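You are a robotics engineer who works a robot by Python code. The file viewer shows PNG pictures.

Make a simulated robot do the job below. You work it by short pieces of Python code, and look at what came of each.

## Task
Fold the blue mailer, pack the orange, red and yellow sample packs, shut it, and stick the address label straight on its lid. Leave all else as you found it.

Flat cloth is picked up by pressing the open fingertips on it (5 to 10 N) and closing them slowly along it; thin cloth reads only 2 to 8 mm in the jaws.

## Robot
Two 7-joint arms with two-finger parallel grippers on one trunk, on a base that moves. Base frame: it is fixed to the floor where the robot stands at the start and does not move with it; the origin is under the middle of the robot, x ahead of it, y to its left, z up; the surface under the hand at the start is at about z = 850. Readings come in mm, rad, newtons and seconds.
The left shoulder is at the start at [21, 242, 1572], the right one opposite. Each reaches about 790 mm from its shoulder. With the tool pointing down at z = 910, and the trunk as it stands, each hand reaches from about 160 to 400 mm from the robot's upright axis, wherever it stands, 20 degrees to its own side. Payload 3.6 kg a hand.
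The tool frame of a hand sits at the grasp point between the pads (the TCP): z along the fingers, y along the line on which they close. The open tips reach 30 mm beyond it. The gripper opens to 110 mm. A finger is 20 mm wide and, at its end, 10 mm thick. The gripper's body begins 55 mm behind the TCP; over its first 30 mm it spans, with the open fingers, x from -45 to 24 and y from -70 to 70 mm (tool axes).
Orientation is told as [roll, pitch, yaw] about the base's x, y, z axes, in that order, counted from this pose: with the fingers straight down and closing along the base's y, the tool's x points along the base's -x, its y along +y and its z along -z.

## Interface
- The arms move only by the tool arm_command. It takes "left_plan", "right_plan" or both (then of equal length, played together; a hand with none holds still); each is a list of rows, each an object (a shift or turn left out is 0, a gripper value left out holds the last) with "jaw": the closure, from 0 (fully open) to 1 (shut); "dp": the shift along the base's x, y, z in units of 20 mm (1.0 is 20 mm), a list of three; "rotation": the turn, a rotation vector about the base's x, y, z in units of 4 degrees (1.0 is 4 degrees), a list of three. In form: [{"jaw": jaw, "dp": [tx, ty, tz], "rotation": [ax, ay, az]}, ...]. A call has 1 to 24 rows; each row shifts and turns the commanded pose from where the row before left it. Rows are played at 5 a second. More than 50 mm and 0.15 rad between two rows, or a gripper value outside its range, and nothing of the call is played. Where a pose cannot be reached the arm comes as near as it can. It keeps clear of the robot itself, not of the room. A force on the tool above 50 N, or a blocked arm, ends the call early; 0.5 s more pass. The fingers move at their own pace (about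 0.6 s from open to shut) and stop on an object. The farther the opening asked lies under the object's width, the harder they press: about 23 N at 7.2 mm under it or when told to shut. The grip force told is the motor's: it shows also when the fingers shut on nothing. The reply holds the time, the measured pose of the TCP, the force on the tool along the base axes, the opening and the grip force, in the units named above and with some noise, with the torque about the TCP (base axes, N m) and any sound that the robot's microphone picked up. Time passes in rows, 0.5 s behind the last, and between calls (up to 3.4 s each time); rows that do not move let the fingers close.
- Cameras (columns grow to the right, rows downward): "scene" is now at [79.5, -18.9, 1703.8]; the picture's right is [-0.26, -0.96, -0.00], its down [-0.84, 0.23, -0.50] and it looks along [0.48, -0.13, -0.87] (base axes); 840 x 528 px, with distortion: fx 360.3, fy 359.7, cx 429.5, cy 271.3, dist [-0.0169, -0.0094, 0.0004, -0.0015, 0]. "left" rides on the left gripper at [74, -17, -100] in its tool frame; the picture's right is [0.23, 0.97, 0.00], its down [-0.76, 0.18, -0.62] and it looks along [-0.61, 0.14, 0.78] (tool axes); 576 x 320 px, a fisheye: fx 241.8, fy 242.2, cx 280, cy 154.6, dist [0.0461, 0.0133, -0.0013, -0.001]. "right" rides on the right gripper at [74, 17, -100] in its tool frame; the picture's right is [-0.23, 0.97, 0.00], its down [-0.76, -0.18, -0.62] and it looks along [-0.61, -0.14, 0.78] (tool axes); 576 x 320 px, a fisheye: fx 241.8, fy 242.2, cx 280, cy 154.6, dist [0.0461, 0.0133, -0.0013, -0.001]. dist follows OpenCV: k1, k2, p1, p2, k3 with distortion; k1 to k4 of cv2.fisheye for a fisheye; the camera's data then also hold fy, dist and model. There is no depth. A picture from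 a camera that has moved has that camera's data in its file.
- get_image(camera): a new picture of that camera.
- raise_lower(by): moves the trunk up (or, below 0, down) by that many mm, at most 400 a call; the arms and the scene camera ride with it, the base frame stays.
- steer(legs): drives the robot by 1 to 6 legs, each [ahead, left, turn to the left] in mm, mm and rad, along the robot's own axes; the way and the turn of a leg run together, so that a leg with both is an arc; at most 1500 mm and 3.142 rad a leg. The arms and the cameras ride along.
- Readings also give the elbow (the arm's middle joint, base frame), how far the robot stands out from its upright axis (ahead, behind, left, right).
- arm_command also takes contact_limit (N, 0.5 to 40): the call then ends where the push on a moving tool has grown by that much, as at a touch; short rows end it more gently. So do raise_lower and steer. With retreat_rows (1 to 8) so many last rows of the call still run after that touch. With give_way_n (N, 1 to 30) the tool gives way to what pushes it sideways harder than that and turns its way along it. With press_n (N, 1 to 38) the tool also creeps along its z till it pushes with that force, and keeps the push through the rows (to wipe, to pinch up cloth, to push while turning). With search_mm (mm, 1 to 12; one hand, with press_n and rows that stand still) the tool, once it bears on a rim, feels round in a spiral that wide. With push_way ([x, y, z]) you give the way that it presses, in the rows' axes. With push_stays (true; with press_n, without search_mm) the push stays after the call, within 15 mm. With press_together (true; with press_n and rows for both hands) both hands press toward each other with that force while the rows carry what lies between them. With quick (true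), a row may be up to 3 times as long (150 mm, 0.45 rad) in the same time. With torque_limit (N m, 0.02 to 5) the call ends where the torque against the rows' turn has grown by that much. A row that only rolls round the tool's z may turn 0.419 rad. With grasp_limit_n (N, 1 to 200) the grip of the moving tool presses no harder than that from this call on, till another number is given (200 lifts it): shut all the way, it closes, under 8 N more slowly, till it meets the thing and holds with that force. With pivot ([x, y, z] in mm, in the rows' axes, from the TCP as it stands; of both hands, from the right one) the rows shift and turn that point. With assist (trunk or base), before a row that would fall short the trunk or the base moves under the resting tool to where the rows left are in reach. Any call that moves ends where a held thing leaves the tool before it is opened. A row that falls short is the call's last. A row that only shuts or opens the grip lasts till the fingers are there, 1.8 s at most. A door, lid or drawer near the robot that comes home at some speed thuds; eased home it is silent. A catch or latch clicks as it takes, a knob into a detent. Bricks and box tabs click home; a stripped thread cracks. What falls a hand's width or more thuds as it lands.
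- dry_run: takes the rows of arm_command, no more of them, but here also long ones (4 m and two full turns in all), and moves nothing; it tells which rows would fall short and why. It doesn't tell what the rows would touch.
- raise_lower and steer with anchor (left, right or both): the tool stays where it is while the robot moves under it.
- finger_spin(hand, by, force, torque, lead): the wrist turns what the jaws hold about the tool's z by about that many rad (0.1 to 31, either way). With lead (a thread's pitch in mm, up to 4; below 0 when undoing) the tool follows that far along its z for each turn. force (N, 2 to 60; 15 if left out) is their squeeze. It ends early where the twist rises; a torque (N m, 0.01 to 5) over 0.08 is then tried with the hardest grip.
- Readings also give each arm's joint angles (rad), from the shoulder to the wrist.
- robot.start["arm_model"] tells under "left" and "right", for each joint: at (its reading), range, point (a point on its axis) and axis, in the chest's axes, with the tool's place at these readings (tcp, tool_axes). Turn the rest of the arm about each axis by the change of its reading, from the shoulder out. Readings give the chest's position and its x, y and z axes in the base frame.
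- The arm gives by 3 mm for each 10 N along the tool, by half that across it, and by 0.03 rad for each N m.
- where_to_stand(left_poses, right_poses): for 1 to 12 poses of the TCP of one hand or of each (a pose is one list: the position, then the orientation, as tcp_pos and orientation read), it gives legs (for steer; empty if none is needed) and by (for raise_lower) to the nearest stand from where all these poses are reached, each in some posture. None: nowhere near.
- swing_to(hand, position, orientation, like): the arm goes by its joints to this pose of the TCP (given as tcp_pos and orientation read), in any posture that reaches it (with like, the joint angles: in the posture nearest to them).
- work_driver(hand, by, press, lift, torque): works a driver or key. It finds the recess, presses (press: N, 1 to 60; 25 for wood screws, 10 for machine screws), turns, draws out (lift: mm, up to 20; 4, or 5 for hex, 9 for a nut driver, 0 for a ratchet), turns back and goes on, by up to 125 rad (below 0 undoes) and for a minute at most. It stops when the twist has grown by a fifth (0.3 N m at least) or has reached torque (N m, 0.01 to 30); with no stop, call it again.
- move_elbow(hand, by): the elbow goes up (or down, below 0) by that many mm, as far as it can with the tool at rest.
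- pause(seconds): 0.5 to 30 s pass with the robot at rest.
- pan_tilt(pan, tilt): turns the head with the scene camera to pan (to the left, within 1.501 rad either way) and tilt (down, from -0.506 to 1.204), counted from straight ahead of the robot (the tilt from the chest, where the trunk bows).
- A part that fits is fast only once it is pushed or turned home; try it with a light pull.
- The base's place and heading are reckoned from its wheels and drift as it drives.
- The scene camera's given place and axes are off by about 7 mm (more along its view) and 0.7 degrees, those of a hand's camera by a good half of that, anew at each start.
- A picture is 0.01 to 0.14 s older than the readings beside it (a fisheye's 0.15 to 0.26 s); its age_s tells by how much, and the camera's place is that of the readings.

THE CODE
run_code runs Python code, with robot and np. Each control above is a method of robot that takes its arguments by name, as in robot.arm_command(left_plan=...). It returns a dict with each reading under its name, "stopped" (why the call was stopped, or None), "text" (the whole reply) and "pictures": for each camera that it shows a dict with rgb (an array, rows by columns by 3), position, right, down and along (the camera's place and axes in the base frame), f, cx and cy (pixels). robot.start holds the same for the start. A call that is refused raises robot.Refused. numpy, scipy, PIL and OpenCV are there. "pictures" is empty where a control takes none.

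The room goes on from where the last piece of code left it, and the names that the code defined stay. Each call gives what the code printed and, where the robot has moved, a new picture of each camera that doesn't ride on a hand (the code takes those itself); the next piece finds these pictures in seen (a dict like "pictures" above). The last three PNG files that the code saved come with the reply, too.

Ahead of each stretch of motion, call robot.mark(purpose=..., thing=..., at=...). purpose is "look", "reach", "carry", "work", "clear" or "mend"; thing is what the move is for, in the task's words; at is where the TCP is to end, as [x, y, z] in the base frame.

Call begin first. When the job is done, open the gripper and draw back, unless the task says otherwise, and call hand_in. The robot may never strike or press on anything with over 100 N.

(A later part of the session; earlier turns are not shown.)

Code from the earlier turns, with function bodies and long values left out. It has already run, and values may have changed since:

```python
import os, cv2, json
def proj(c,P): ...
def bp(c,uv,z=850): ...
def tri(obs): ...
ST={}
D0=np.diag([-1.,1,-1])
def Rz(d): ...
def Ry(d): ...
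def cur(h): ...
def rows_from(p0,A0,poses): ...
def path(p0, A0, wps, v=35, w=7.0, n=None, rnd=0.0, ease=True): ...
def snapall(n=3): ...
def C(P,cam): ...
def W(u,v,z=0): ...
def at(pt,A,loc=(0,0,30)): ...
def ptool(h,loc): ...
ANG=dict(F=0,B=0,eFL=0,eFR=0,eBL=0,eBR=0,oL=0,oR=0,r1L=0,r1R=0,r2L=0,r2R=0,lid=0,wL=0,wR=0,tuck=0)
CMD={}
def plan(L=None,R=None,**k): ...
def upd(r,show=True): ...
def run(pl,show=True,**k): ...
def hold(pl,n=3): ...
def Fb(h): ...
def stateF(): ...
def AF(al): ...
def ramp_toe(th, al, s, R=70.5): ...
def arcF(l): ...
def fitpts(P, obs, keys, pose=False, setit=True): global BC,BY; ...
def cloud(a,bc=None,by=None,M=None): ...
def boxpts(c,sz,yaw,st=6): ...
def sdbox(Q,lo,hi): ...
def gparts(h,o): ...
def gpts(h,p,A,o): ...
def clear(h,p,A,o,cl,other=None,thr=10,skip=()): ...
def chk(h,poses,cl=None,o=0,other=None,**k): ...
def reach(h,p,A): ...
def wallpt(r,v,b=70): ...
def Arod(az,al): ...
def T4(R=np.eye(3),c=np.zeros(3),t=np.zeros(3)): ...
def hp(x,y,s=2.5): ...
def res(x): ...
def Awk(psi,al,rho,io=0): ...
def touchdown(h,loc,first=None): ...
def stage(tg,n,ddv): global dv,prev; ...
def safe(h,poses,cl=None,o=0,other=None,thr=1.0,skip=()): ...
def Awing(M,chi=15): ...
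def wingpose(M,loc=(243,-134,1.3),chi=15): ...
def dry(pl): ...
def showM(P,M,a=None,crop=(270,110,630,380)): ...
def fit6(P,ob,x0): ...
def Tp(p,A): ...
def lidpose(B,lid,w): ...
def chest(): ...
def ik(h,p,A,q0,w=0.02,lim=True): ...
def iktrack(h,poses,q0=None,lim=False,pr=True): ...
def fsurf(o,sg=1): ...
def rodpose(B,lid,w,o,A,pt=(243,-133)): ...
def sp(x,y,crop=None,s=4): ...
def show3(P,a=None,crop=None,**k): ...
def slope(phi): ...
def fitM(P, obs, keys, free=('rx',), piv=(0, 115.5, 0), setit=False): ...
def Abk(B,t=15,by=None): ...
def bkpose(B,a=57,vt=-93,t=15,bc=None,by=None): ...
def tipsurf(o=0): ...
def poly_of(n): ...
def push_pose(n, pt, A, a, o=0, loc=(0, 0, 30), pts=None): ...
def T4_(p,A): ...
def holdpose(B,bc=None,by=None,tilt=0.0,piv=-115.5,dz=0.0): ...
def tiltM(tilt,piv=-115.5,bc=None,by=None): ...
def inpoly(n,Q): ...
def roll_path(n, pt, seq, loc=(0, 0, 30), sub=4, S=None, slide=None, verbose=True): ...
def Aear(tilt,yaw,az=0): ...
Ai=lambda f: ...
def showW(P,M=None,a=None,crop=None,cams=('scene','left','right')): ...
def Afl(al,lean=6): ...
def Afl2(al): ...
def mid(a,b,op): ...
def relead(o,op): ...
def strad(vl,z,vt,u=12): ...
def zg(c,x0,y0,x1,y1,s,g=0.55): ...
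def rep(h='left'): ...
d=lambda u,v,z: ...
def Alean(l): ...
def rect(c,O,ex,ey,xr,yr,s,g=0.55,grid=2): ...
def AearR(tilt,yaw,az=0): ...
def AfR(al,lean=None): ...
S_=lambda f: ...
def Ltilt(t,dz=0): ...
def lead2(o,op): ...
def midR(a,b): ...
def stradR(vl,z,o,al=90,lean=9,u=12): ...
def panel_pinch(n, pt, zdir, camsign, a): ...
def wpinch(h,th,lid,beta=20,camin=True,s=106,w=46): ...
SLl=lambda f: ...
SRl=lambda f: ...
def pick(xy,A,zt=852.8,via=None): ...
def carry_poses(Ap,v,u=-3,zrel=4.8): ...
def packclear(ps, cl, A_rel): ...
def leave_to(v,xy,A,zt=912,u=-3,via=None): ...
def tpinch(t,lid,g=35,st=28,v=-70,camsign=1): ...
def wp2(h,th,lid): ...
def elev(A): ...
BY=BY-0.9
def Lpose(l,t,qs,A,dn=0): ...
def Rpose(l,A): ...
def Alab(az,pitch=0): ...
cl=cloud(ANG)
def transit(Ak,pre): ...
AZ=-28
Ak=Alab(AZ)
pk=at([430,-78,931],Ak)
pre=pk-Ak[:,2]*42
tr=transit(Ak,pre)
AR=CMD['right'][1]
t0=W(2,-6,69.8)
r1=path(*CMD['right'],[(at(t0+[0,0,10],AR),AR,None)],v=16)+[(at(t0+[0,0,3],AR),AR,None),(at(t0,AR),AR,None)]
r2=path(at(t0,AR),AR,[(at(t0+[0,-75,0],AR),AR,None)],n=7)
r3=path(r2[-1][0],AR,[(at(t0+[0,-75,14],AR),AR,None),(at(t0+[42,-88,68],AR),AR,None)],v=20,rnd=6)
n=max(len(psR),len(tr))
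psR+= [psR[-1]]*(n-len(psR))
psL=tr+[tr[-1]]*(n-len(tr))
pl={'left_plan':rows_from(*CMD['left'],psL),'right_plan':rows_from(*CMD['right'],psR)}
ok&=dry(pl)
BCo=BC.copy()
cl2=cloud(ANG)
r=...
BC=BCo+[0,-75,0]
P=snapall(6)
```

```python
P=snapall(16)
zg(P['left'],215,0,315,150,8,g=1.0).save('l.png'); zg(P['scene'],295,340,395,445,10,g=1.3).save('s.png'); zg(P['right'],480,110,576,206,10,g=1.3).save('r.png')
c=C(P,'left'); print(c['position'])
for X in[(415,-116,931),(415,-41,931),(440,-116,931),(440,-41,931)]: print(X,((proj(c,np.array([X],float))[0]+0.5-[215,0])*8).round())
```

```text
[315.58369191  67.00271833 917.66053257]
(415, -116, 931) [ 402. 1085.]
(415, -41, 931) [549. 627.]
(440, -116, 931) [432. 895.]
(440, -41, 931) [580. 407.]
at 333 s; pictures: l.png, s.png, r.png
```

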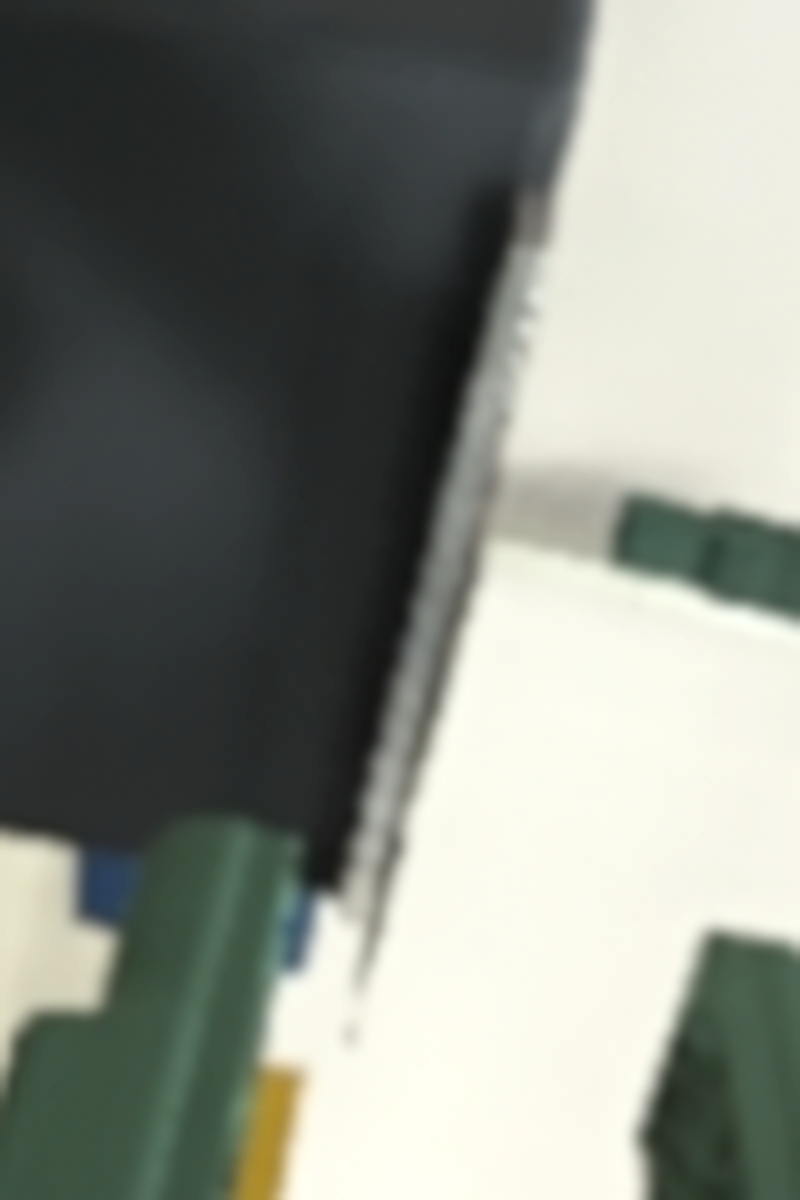

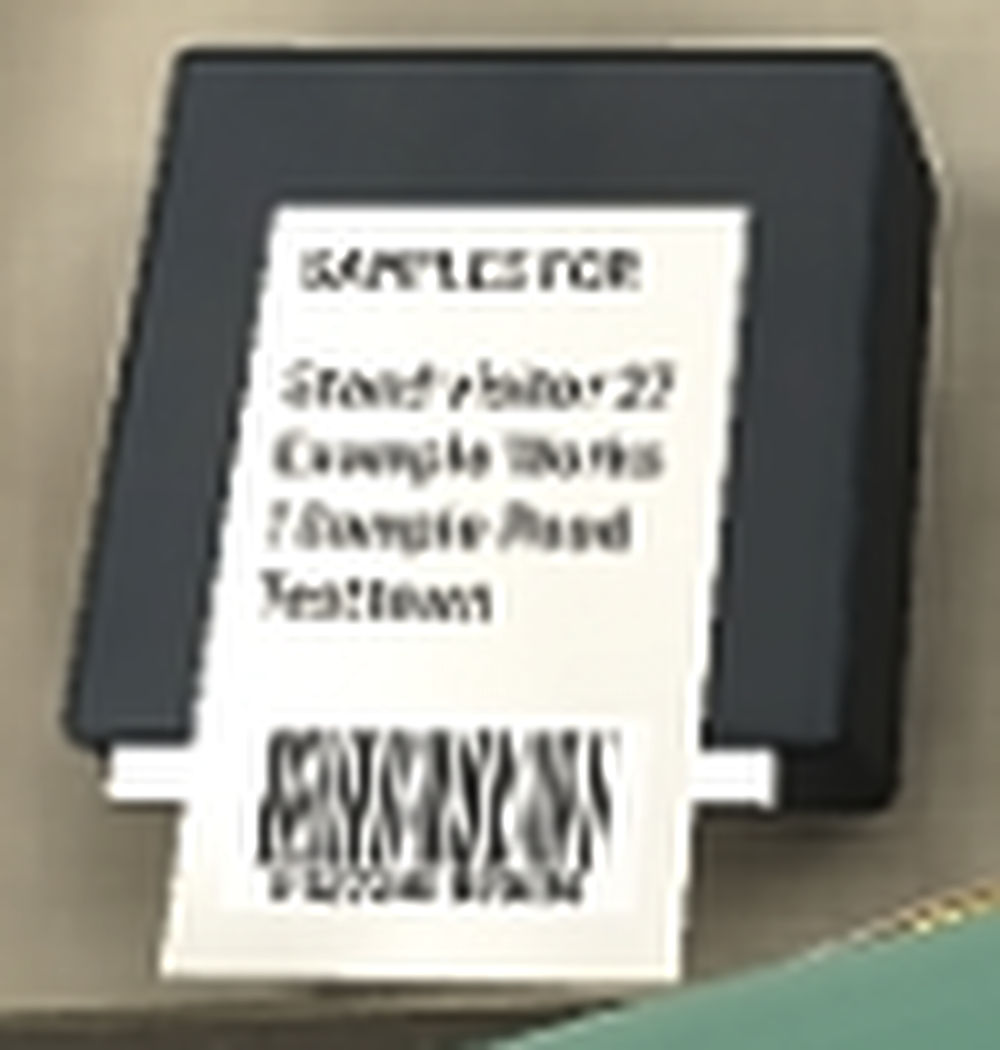

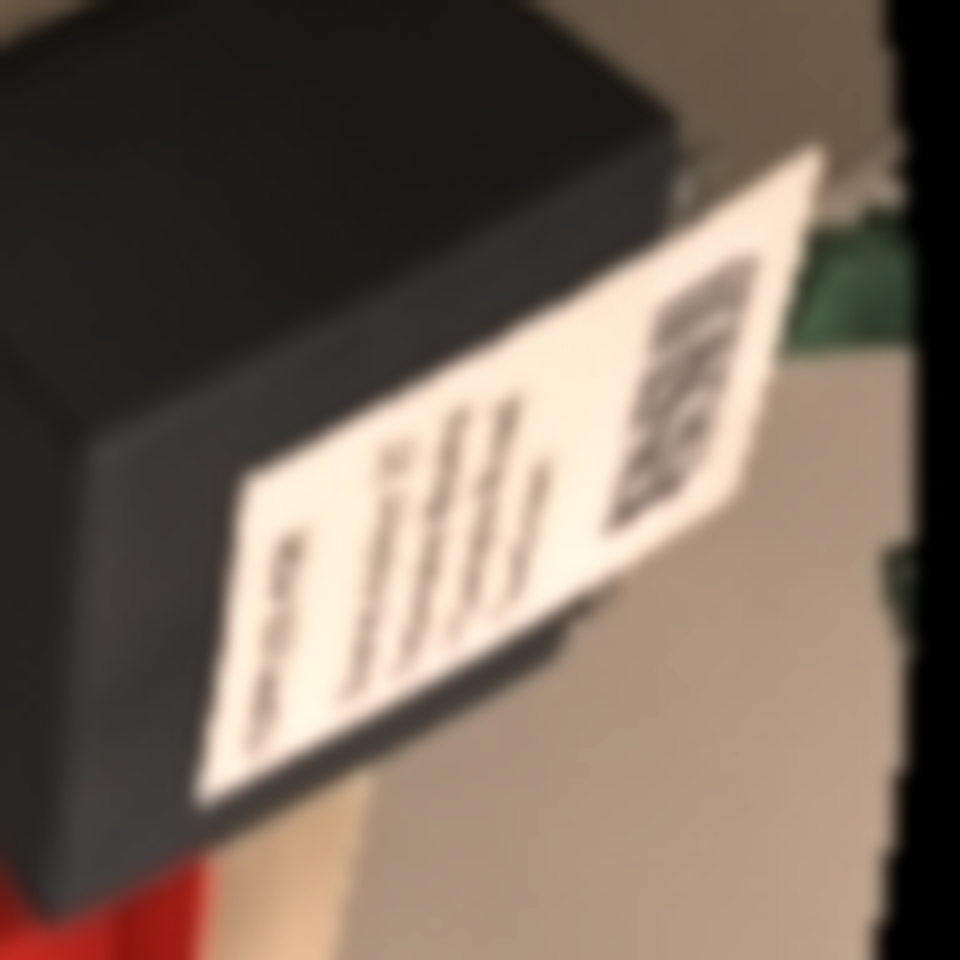

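```python
cs,cr_,cl_=C(P,'scene'),C(P,'right'),C(P,'left')
zs=lambda x,y:np.array([295+x/10-0.5,340+y/10-0.5]); zr=lambda x,y:np.array([480+x/10-0.5,110+y/10-0.5]); zl=lambda x,y:np.array([215+x/8-0.5,y/8-0.5])
print('far L',tri([(cs,zs(273,207)),(cr_,zr(197,808))]))
print('far R',tri([(cs,zs(751,207)),(cr_,zr(244,478))]))
print('near L',tri([(cs,zs(160,975)),(cr_,zr(738,492))]))
print('near R',tri([(cs,zs(680,981)),(cr_,zr(826,144))]),tri([(cs,zs(680,981)),(cl_,zl(350,1045))]),tri([(cs,zs(680,981)),(cl_,zl(350,1045)),(cr_,zr(826,144))]))
print('bar L',tri([(cs,zs(107,798)),(cl_,zl(530,245))]),'bar R',tri([(cs,zs(773,805)),(cl_,zl(345,905))]))
for z in(926,928):
    print(z,[bp(cs,[zs(*p)],z)[0].round(1).tolist() for p in[(273,207),(751,207),(160,975),(680,981),(107,798),(773,805)]])
```

```text
far L (array([529.9, -37.1, 924.5]), [[-0.2, -0.3], [0.2, -0.4]])
far R (array([ 529.3, -114.2,  924. ]), [[-0.0, -0.0], [0.0, -0.0]])
near L (array([415.6, -37.6, 924.8]), [[0.2, 0.2], [-0.1, 0.2]])
near R (array([ 415.1, -112.9,  924.3]), [[-0.0, -0.0], [0.0, -0.0]]) (array([ 415.8, -112.5,  924.5]), [[-0.2, -0.5], [-0.3, 0.9]]) (array([ 415.7, -112.7,  924.5]), [[-0.1, -0.4], [-0.4, 1.2], [-0.1, 0.3]])
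bar L (array([440. , -25.6, 923.7]), [[0.2, 0.1], [0.3, -0.4]]) bar R (array([ 440.3, -123.7,  921.5]), [[-0.3, -0.6], [-0.4, 0.9]])
926 [[528.9, -38.0, 926.0], [528.7, -114.6, 926.0], [415.7, -37.7, 926.0], [414.9, -113.2, 926.0], [439.9, -26.0, 926.0], [438.9, -124.8, 926.0]]
928 [[528.3, -38.6, 928.0], [528.2, -114.9, 928.0], [415.6, -38.3, 928.0], [414.8, -113.5, 928.0], [439.6, -26.7, 928.0], [438.6, -125.1, 928.0]]
at 333 s; pictures: none, as the robot has not moved
```

```python
pk=at([430.5,-73,924.5],Ak)
ps=path(*CMD['left'],[(pk-Ak[:,2]*22,Ak,24),(pk,Ak,24)],n=4)
pl={'left_plan':rows_from(*CMD['left'],ps)}
if dry(pl):
    r=run(pl)
    print(ptool('left',(0,0,30)).round(1))
    if not r['bad'] and np.linalg.norm(ST['left_contact_force'])<2:
        r=run(hold({'left_plan':[{'jaw':1.0}]},2))
P=snapall(8); zg(P['left'],215,0,315,150,6,g=1.0).save('l.png'); zg(P['scene'],295,340,395,445,8,g=1.3).save('s.png'); zg(P['right'],480,110,576,206,8,g=1.3).save('r.png')
```

```text
4 rows: every row is in reach
t=334.3 stopped=None
 l p=[403.6, -59.0, 923.7] o=[90.1, 0.2, -117.9] F=[0.1, 0.1, 0.7] M=[0.02, 0.0, 0.02] open=24.0 gf=0.0 elbow=[206.8, 225.7, 1134.8]
 r p=[738.6, -347.2, 1017.3] o=[-0.3, -0.2, 70.4] F=[0.2, 0.0, -0.9] M=[-0.03, 0.03, 0.01] open=0.0 gf=17.5 elbow=[615.4, -596.4, 1282.3] []
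[430.1 -73.  923.7]
t=335.5 stopped=None
 l p=[403.9, -60.4, 925.5] o=[90.1, 0.1, -117.9] F=[-0.05, -0.39, 0.6] M=[0.01, -0.06, 0.18] open=0.4 gf=23.3 elbow=[206.8, 225.7, 1134.8]
 r p=[738.5, -347.4, 1017.3] o=[-0.3, -0.2, 70.4] F=[-0.21, -0.1, 0.03] M=[0.01, 0.02, -0.01] open=0.0 gf=18.3 elbow=[615.4, -596.4, 1282.3] []
at 335 s; pictures: scene, l.png, s.png, r.png
```

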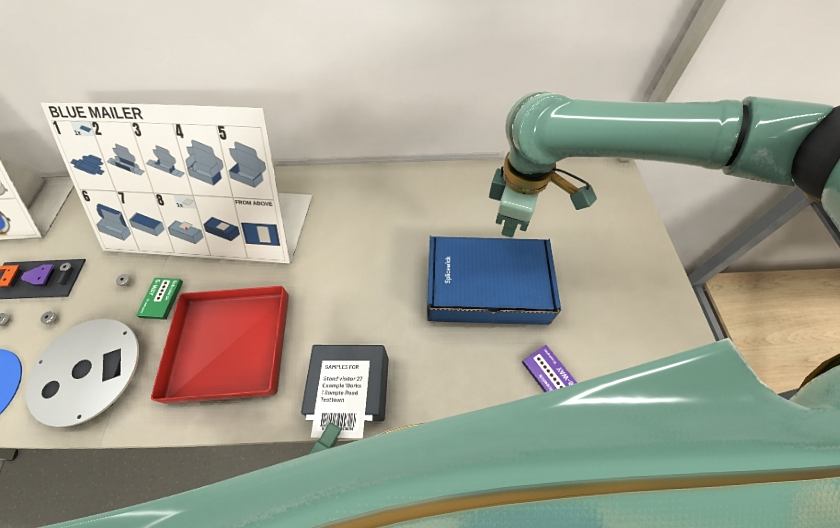

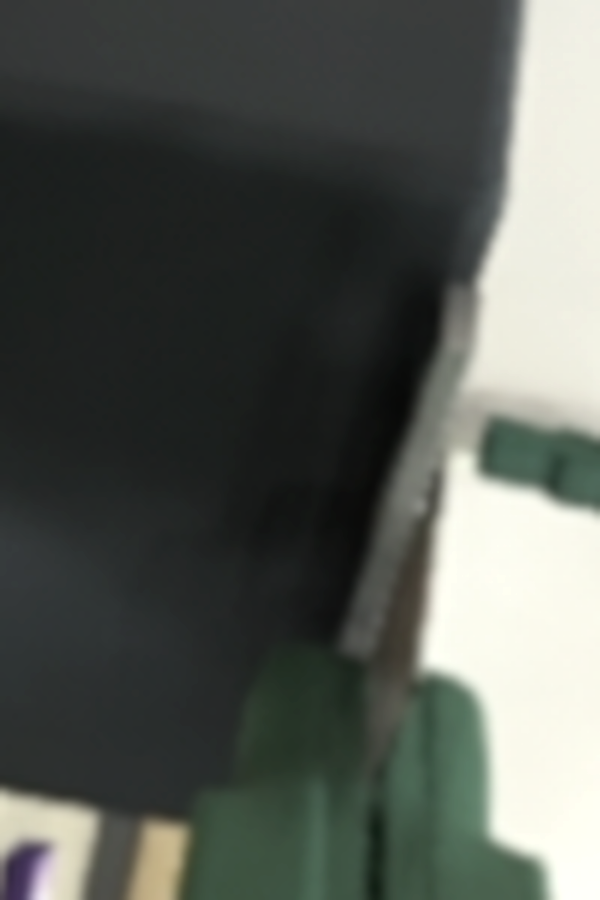

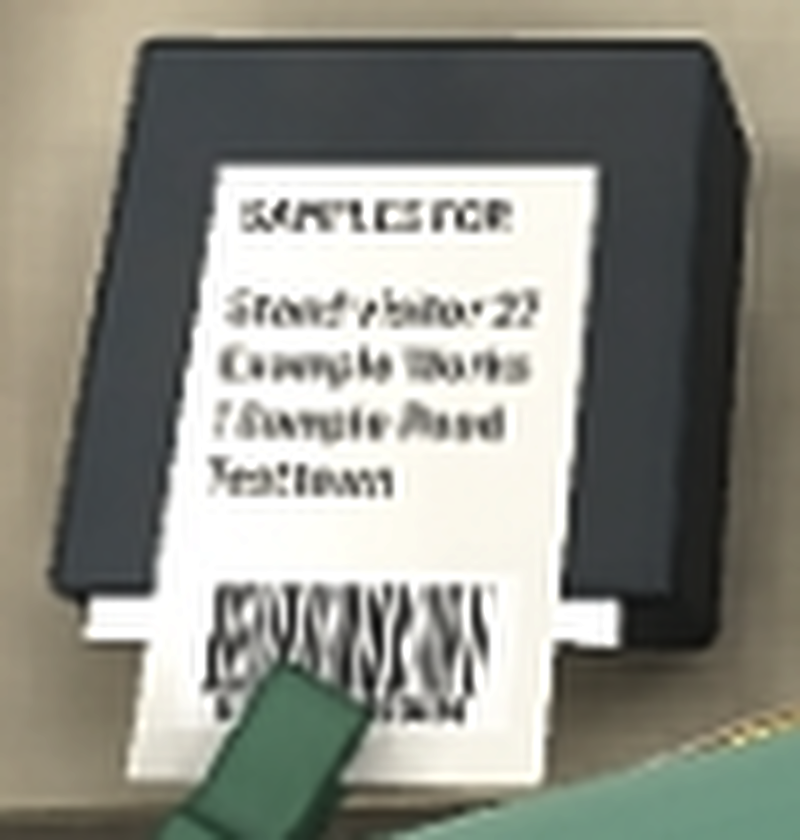

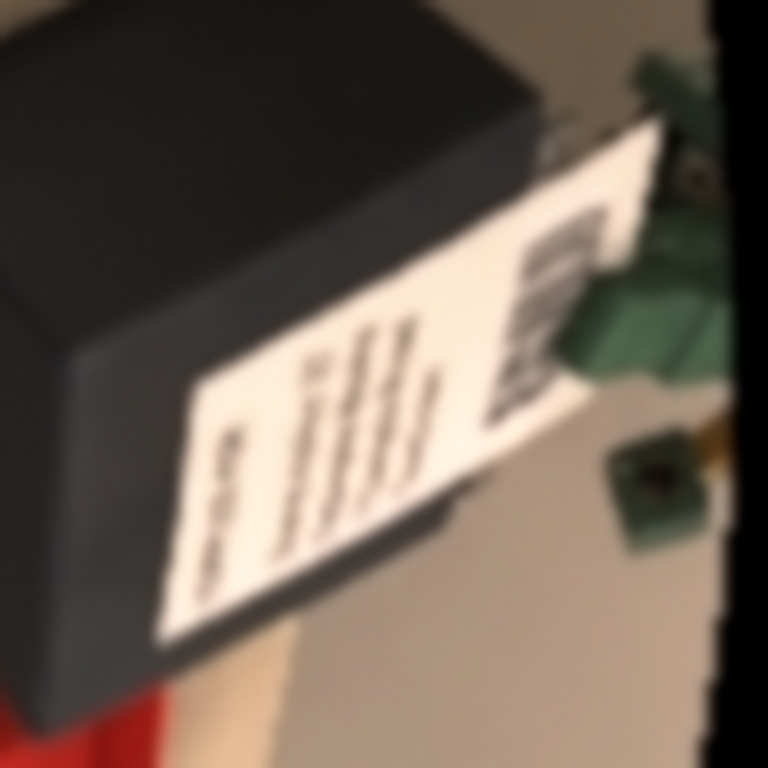

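```python
LAB=np.array([[529.6,-37.4,924.5],[529.4,-113.8,924.5],[415.3,-112.9,924.5],[415.6,-37.6,924.5]])
pg,Ag=cur('left'); LABt=(LAB-pg)@Ag     # label corners in the tool frame
pc,Ac=CMD['left']; piv=np.array([529.5,-75,924.5])
def peel(a,dz=0,dx=0): return (piv+Ry(a)@(pc-piv)+[dx,0,dz],Ry(a)@Ac,None)
robot.mark(purpose='work',thing='address label (peel it off the dispenser)',at=peel(14,20)[0].tolist())
ps=[peel(a) for a in(2,4.5,7,9.5)]
r=run(hold({'left_plan':rows_from(pc,Ac,ps)},2),contact_limit=8)
P=snapall(6); zg(P['left'],190,0,330,150,6,g=1.0).save('l.png'); zg(P['scene'],285,335,395,445,8,g=1.3).save('s.png'); zg(P['right'],466,110,576,220,8,g=1.3).save('r.png')
```

```text
t=336.9 stopped=None
 l p=[404.4, -60.1, 945.6] o=[81.5, -4.4, -117.7] F=[-0.26, -0.03, 0.12] M=[0.0, 0.03, 0.04] open=0.4 gf=23.2 elbow=[200.1, 252.7, 1162.8]
 r p=[738.6, -347.3, 1017.3] o=[-0.3, -0.2, 70.4] F=[-0.26, 0.05, -0.12] M=[-0.02, -0.04, -0.01] open=0.0 gf=18.2 elbow=[615.4, -596.4, 1282.3] []
at 337 s; pictures: scene, l.png, s.png, r.png
```

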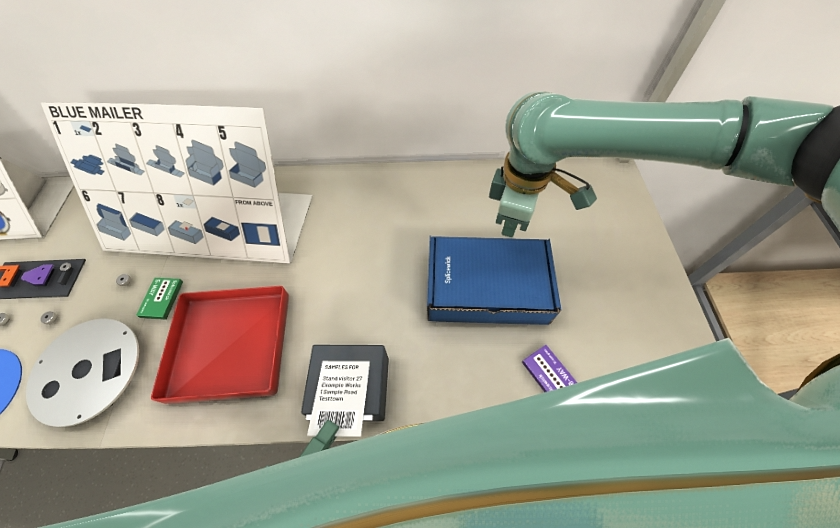

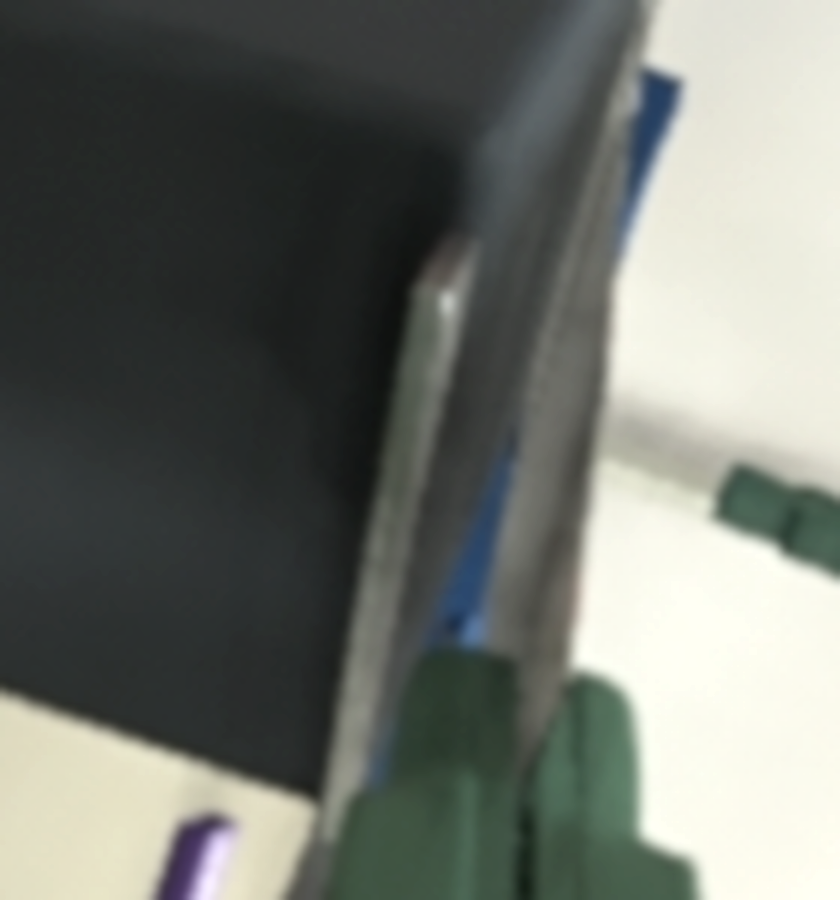

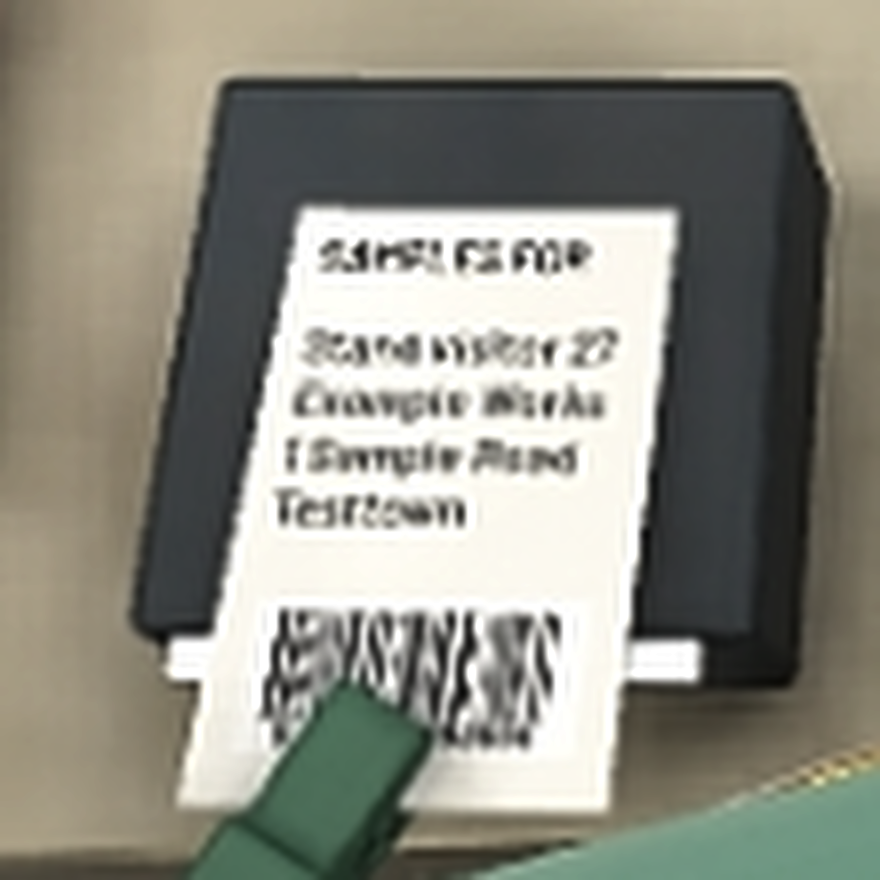

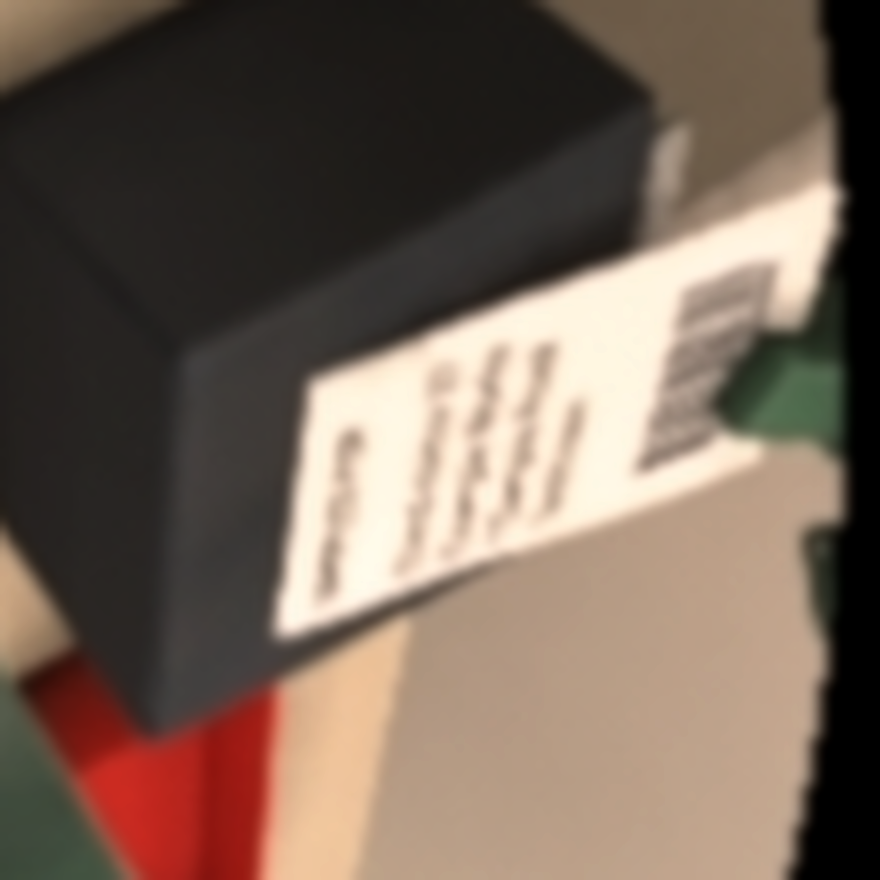

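```python
print(cur('left'),cur('right'))
print(LABt)
P=snapall(300)
from PIL import Image
for k in P: Image.fromarray(P[k]['rgb']).resize((P[k]['rgb'].shape[1]*2,P[k]['rgb'].shape[0]*2),Image.LANCZOS).save(f'/tmp/v_{k}.png')
```

```text
(array([404.4, -60.1, 945.6]), array([[ 0.46415999,  0.16528975,  0.87019239],
       [ 0.88249114, -0.00208338, -0.47032441],
       [-0.07592686,  0.98624285, -0.14683376]])) (array([ 738.6, -347.3, 1017.3]), array([[-0.33517737, -0.94213561,  0.00605145],
       [-0.94214656,  0.3351947 ,  0.00209267],
       [-0.00399999, -0.00499994, -0.9999795 ]]))
[[ 79.1701101   -1.30021086 100.3040035 ]
 [ 11.56600163  -1.31103654 135.89451346]
 [-41.05537753  -1.03530393  34.64959049]
 [ 25.62353711  -1.02488261  -0.33758192]]
at 337 s; pictures: v_scene.png, v_left.png, v_right.png
```

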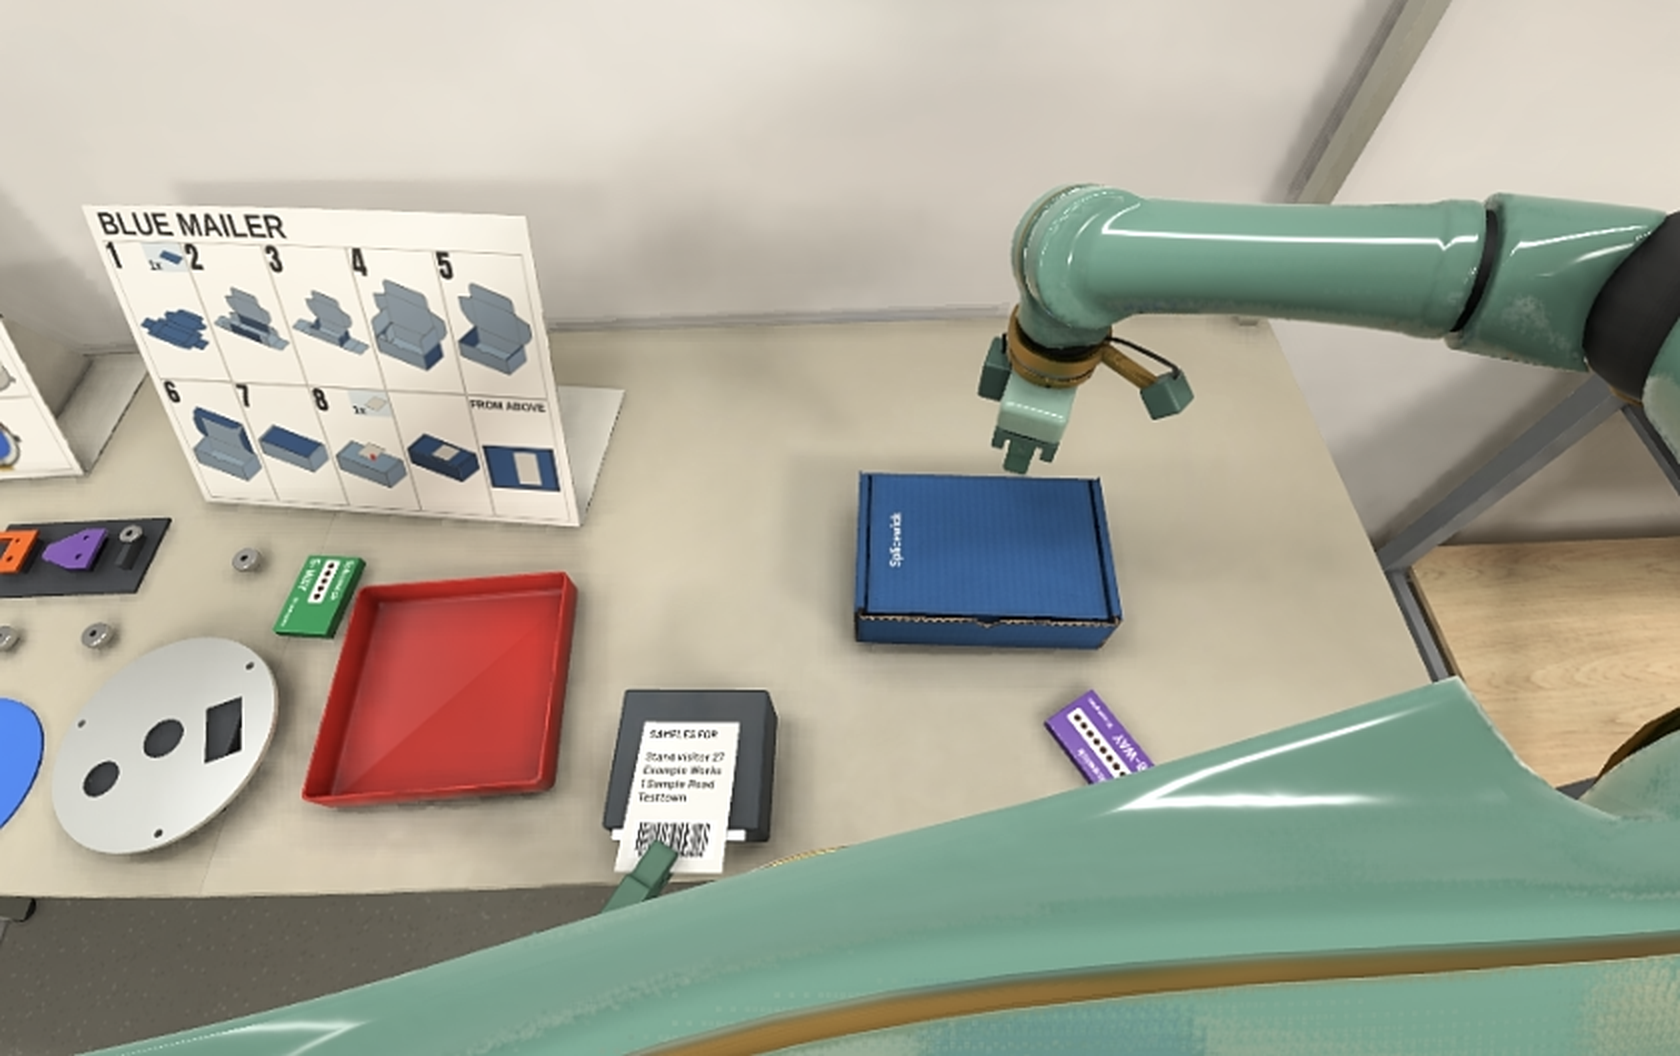

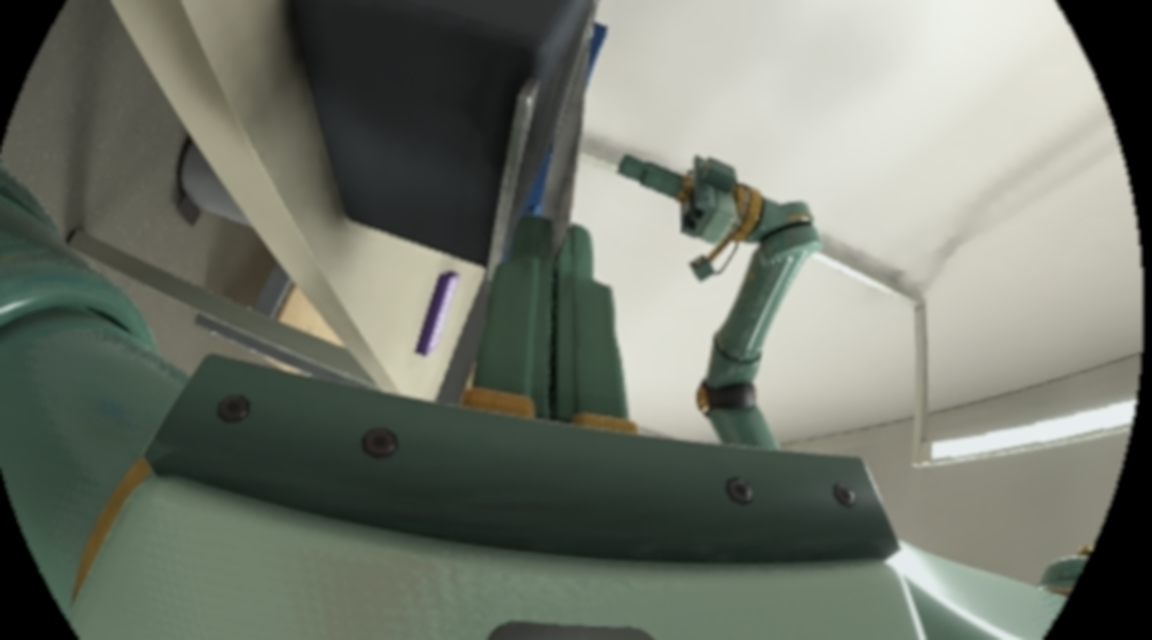

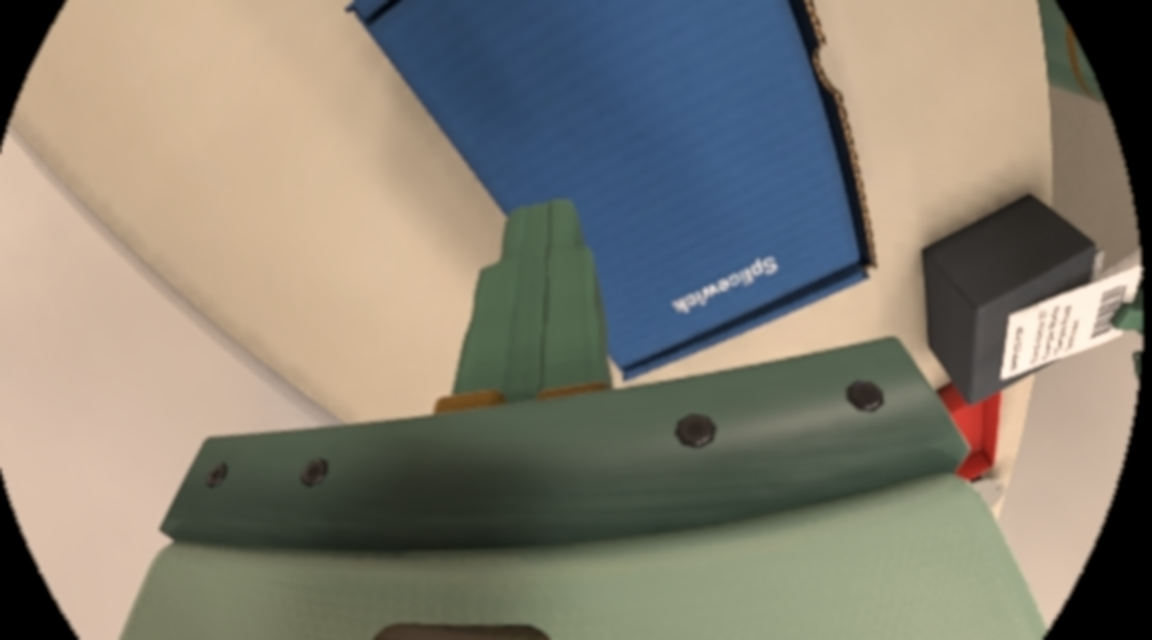

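```python
print(pk if 'pk' in globals() else None, piv if 'piv' in globals() else None)
zg(P['scene'],150,190,300,270,9,0.8).save('a.png')
zg(P['scene'],290,335,400,445,9,0.8).save('b.png')
zg(P['left'],220,0,340,170,7,0.6).save('c.png')
```

```text
[404.01157221 -58.91585312 924.5       ] [529.5 -75.  924.5]
at 337 s; pictures: a.png, b.png, c.png
```

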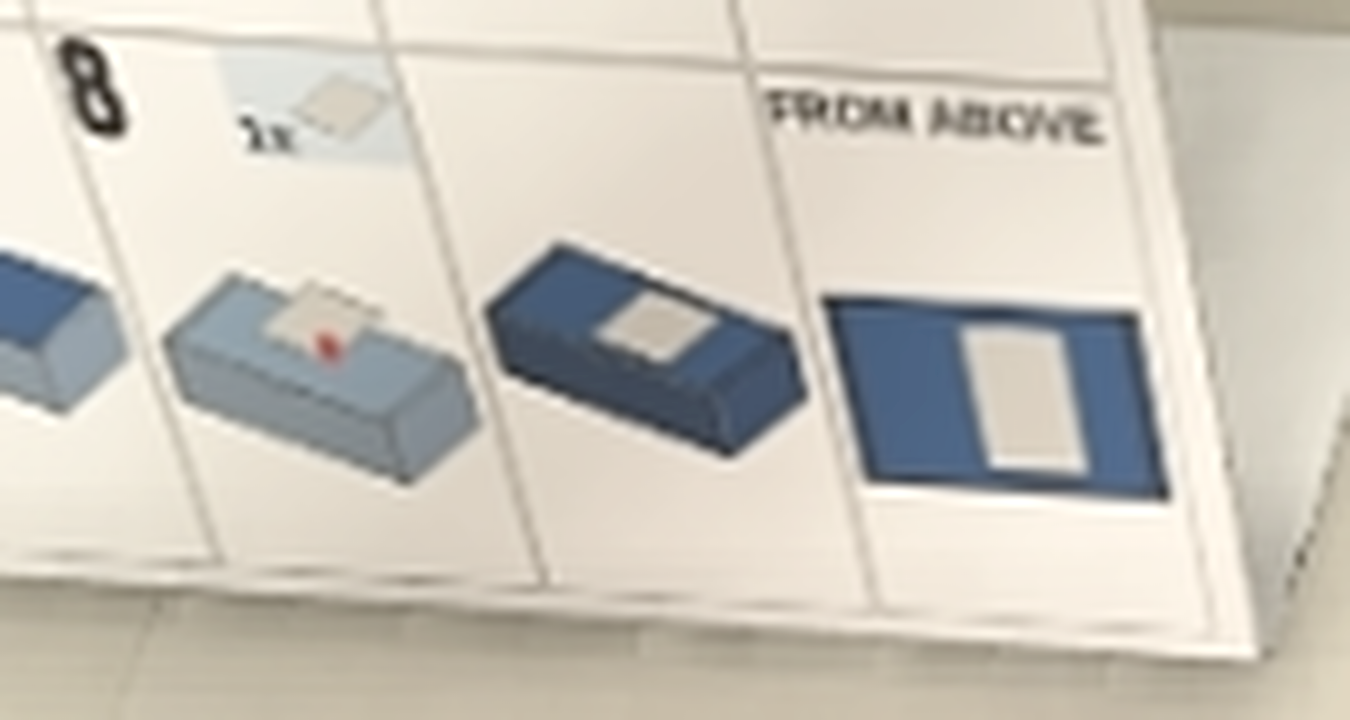

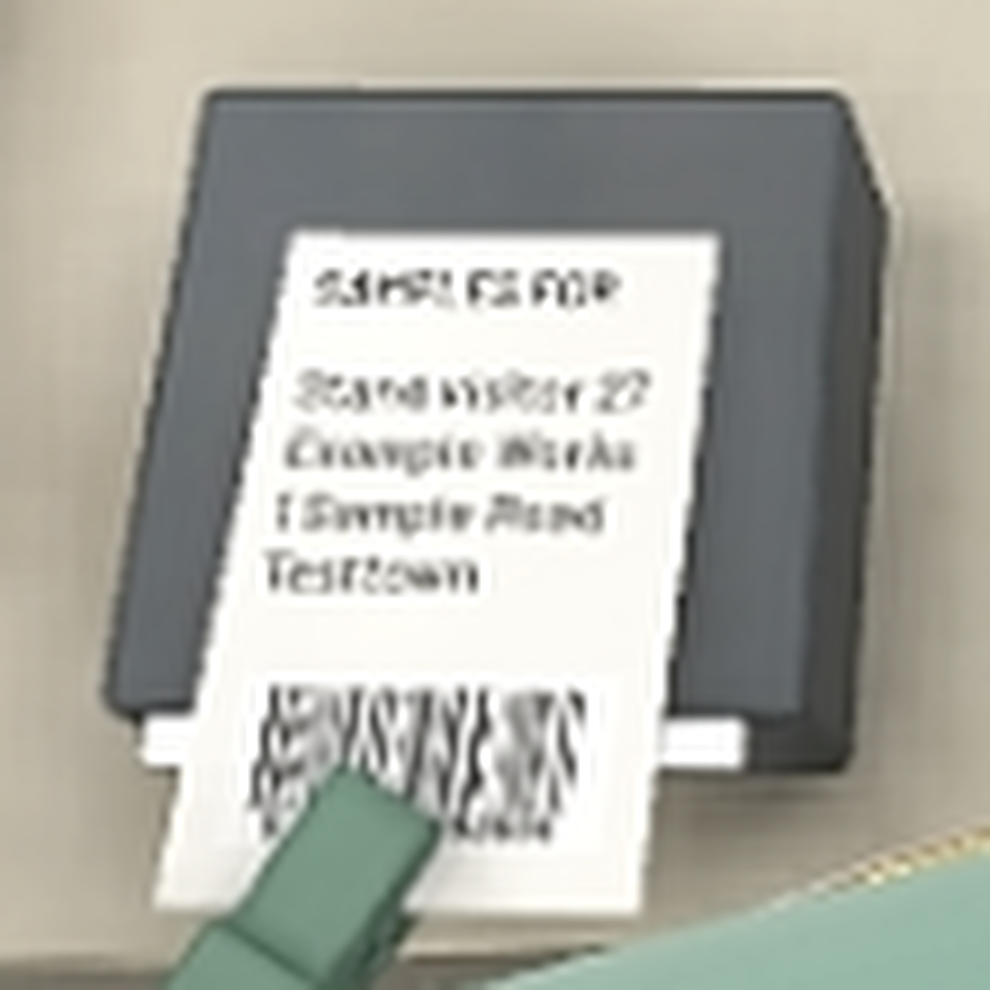

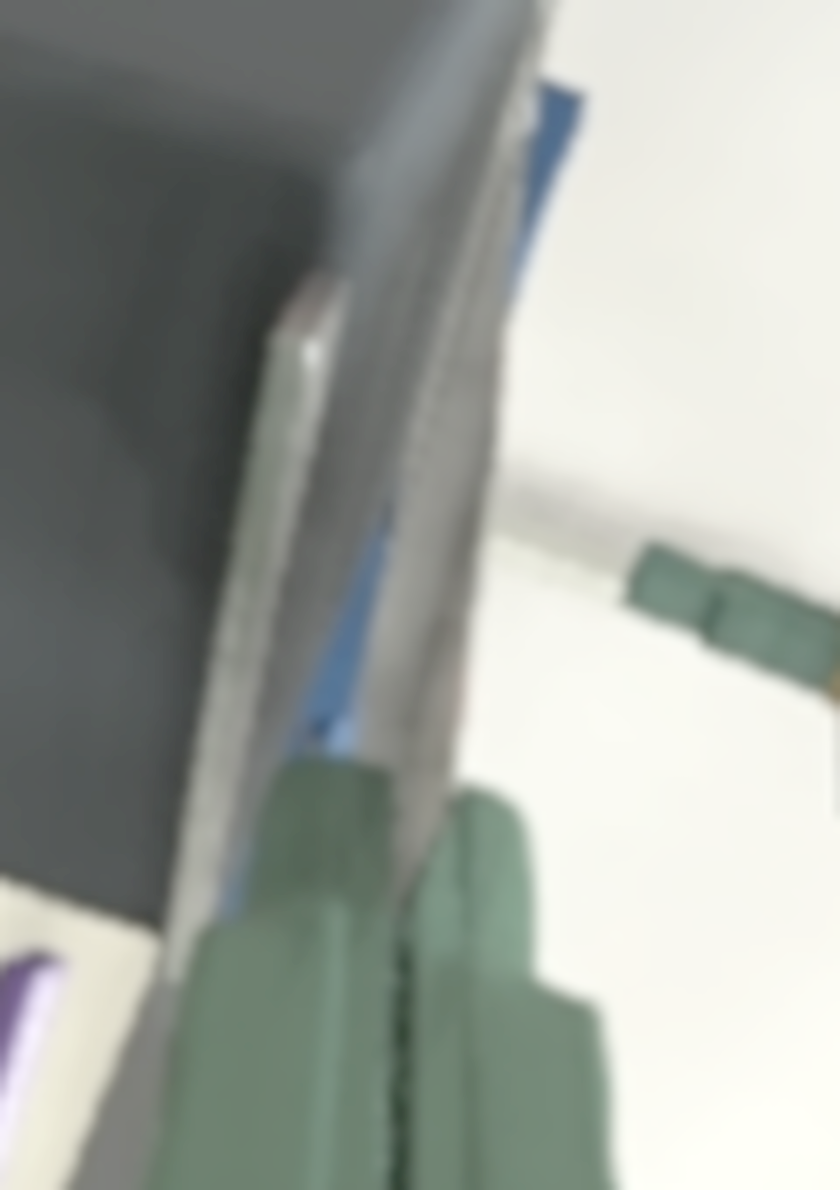

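```python
q=np.float32([(822,295),(1138,314),(1171,499),(866,481)])
H=cv2.getPerspectiveTransform(q,np.float32([(-113,77),(113,77),(113,-77),(-113,-77)]))
print(cv2.perspectiveTransform(np.float32([[(961,323),(1066,329),(1089,476),(988,470)]]),H))
zg(P['scene'],65,125,300,270,6,0.9).save('a.png')
CR=[400,215,590,345]
zg(P['scene'],*CR,8,0.6).save('b.png')
zg(P['right'],160,0,460,200,5,0.6).save('c.png')
print(C(P,'scene')['position'],BC,BY)
```

```text
[[[-16.708094  61.00104 ]
  [ 58.73705   61.247093]
  [ 54.791824 -61.238327]
  [-19.797874 -61.213932]]]
[ 364.38057673 -208.08498067 1497.31247371] [ 694.02654457 -327.99146966  850.3       ] -1.036568560009695
at 337 s; pictures: a.png, b.png, c.png
```

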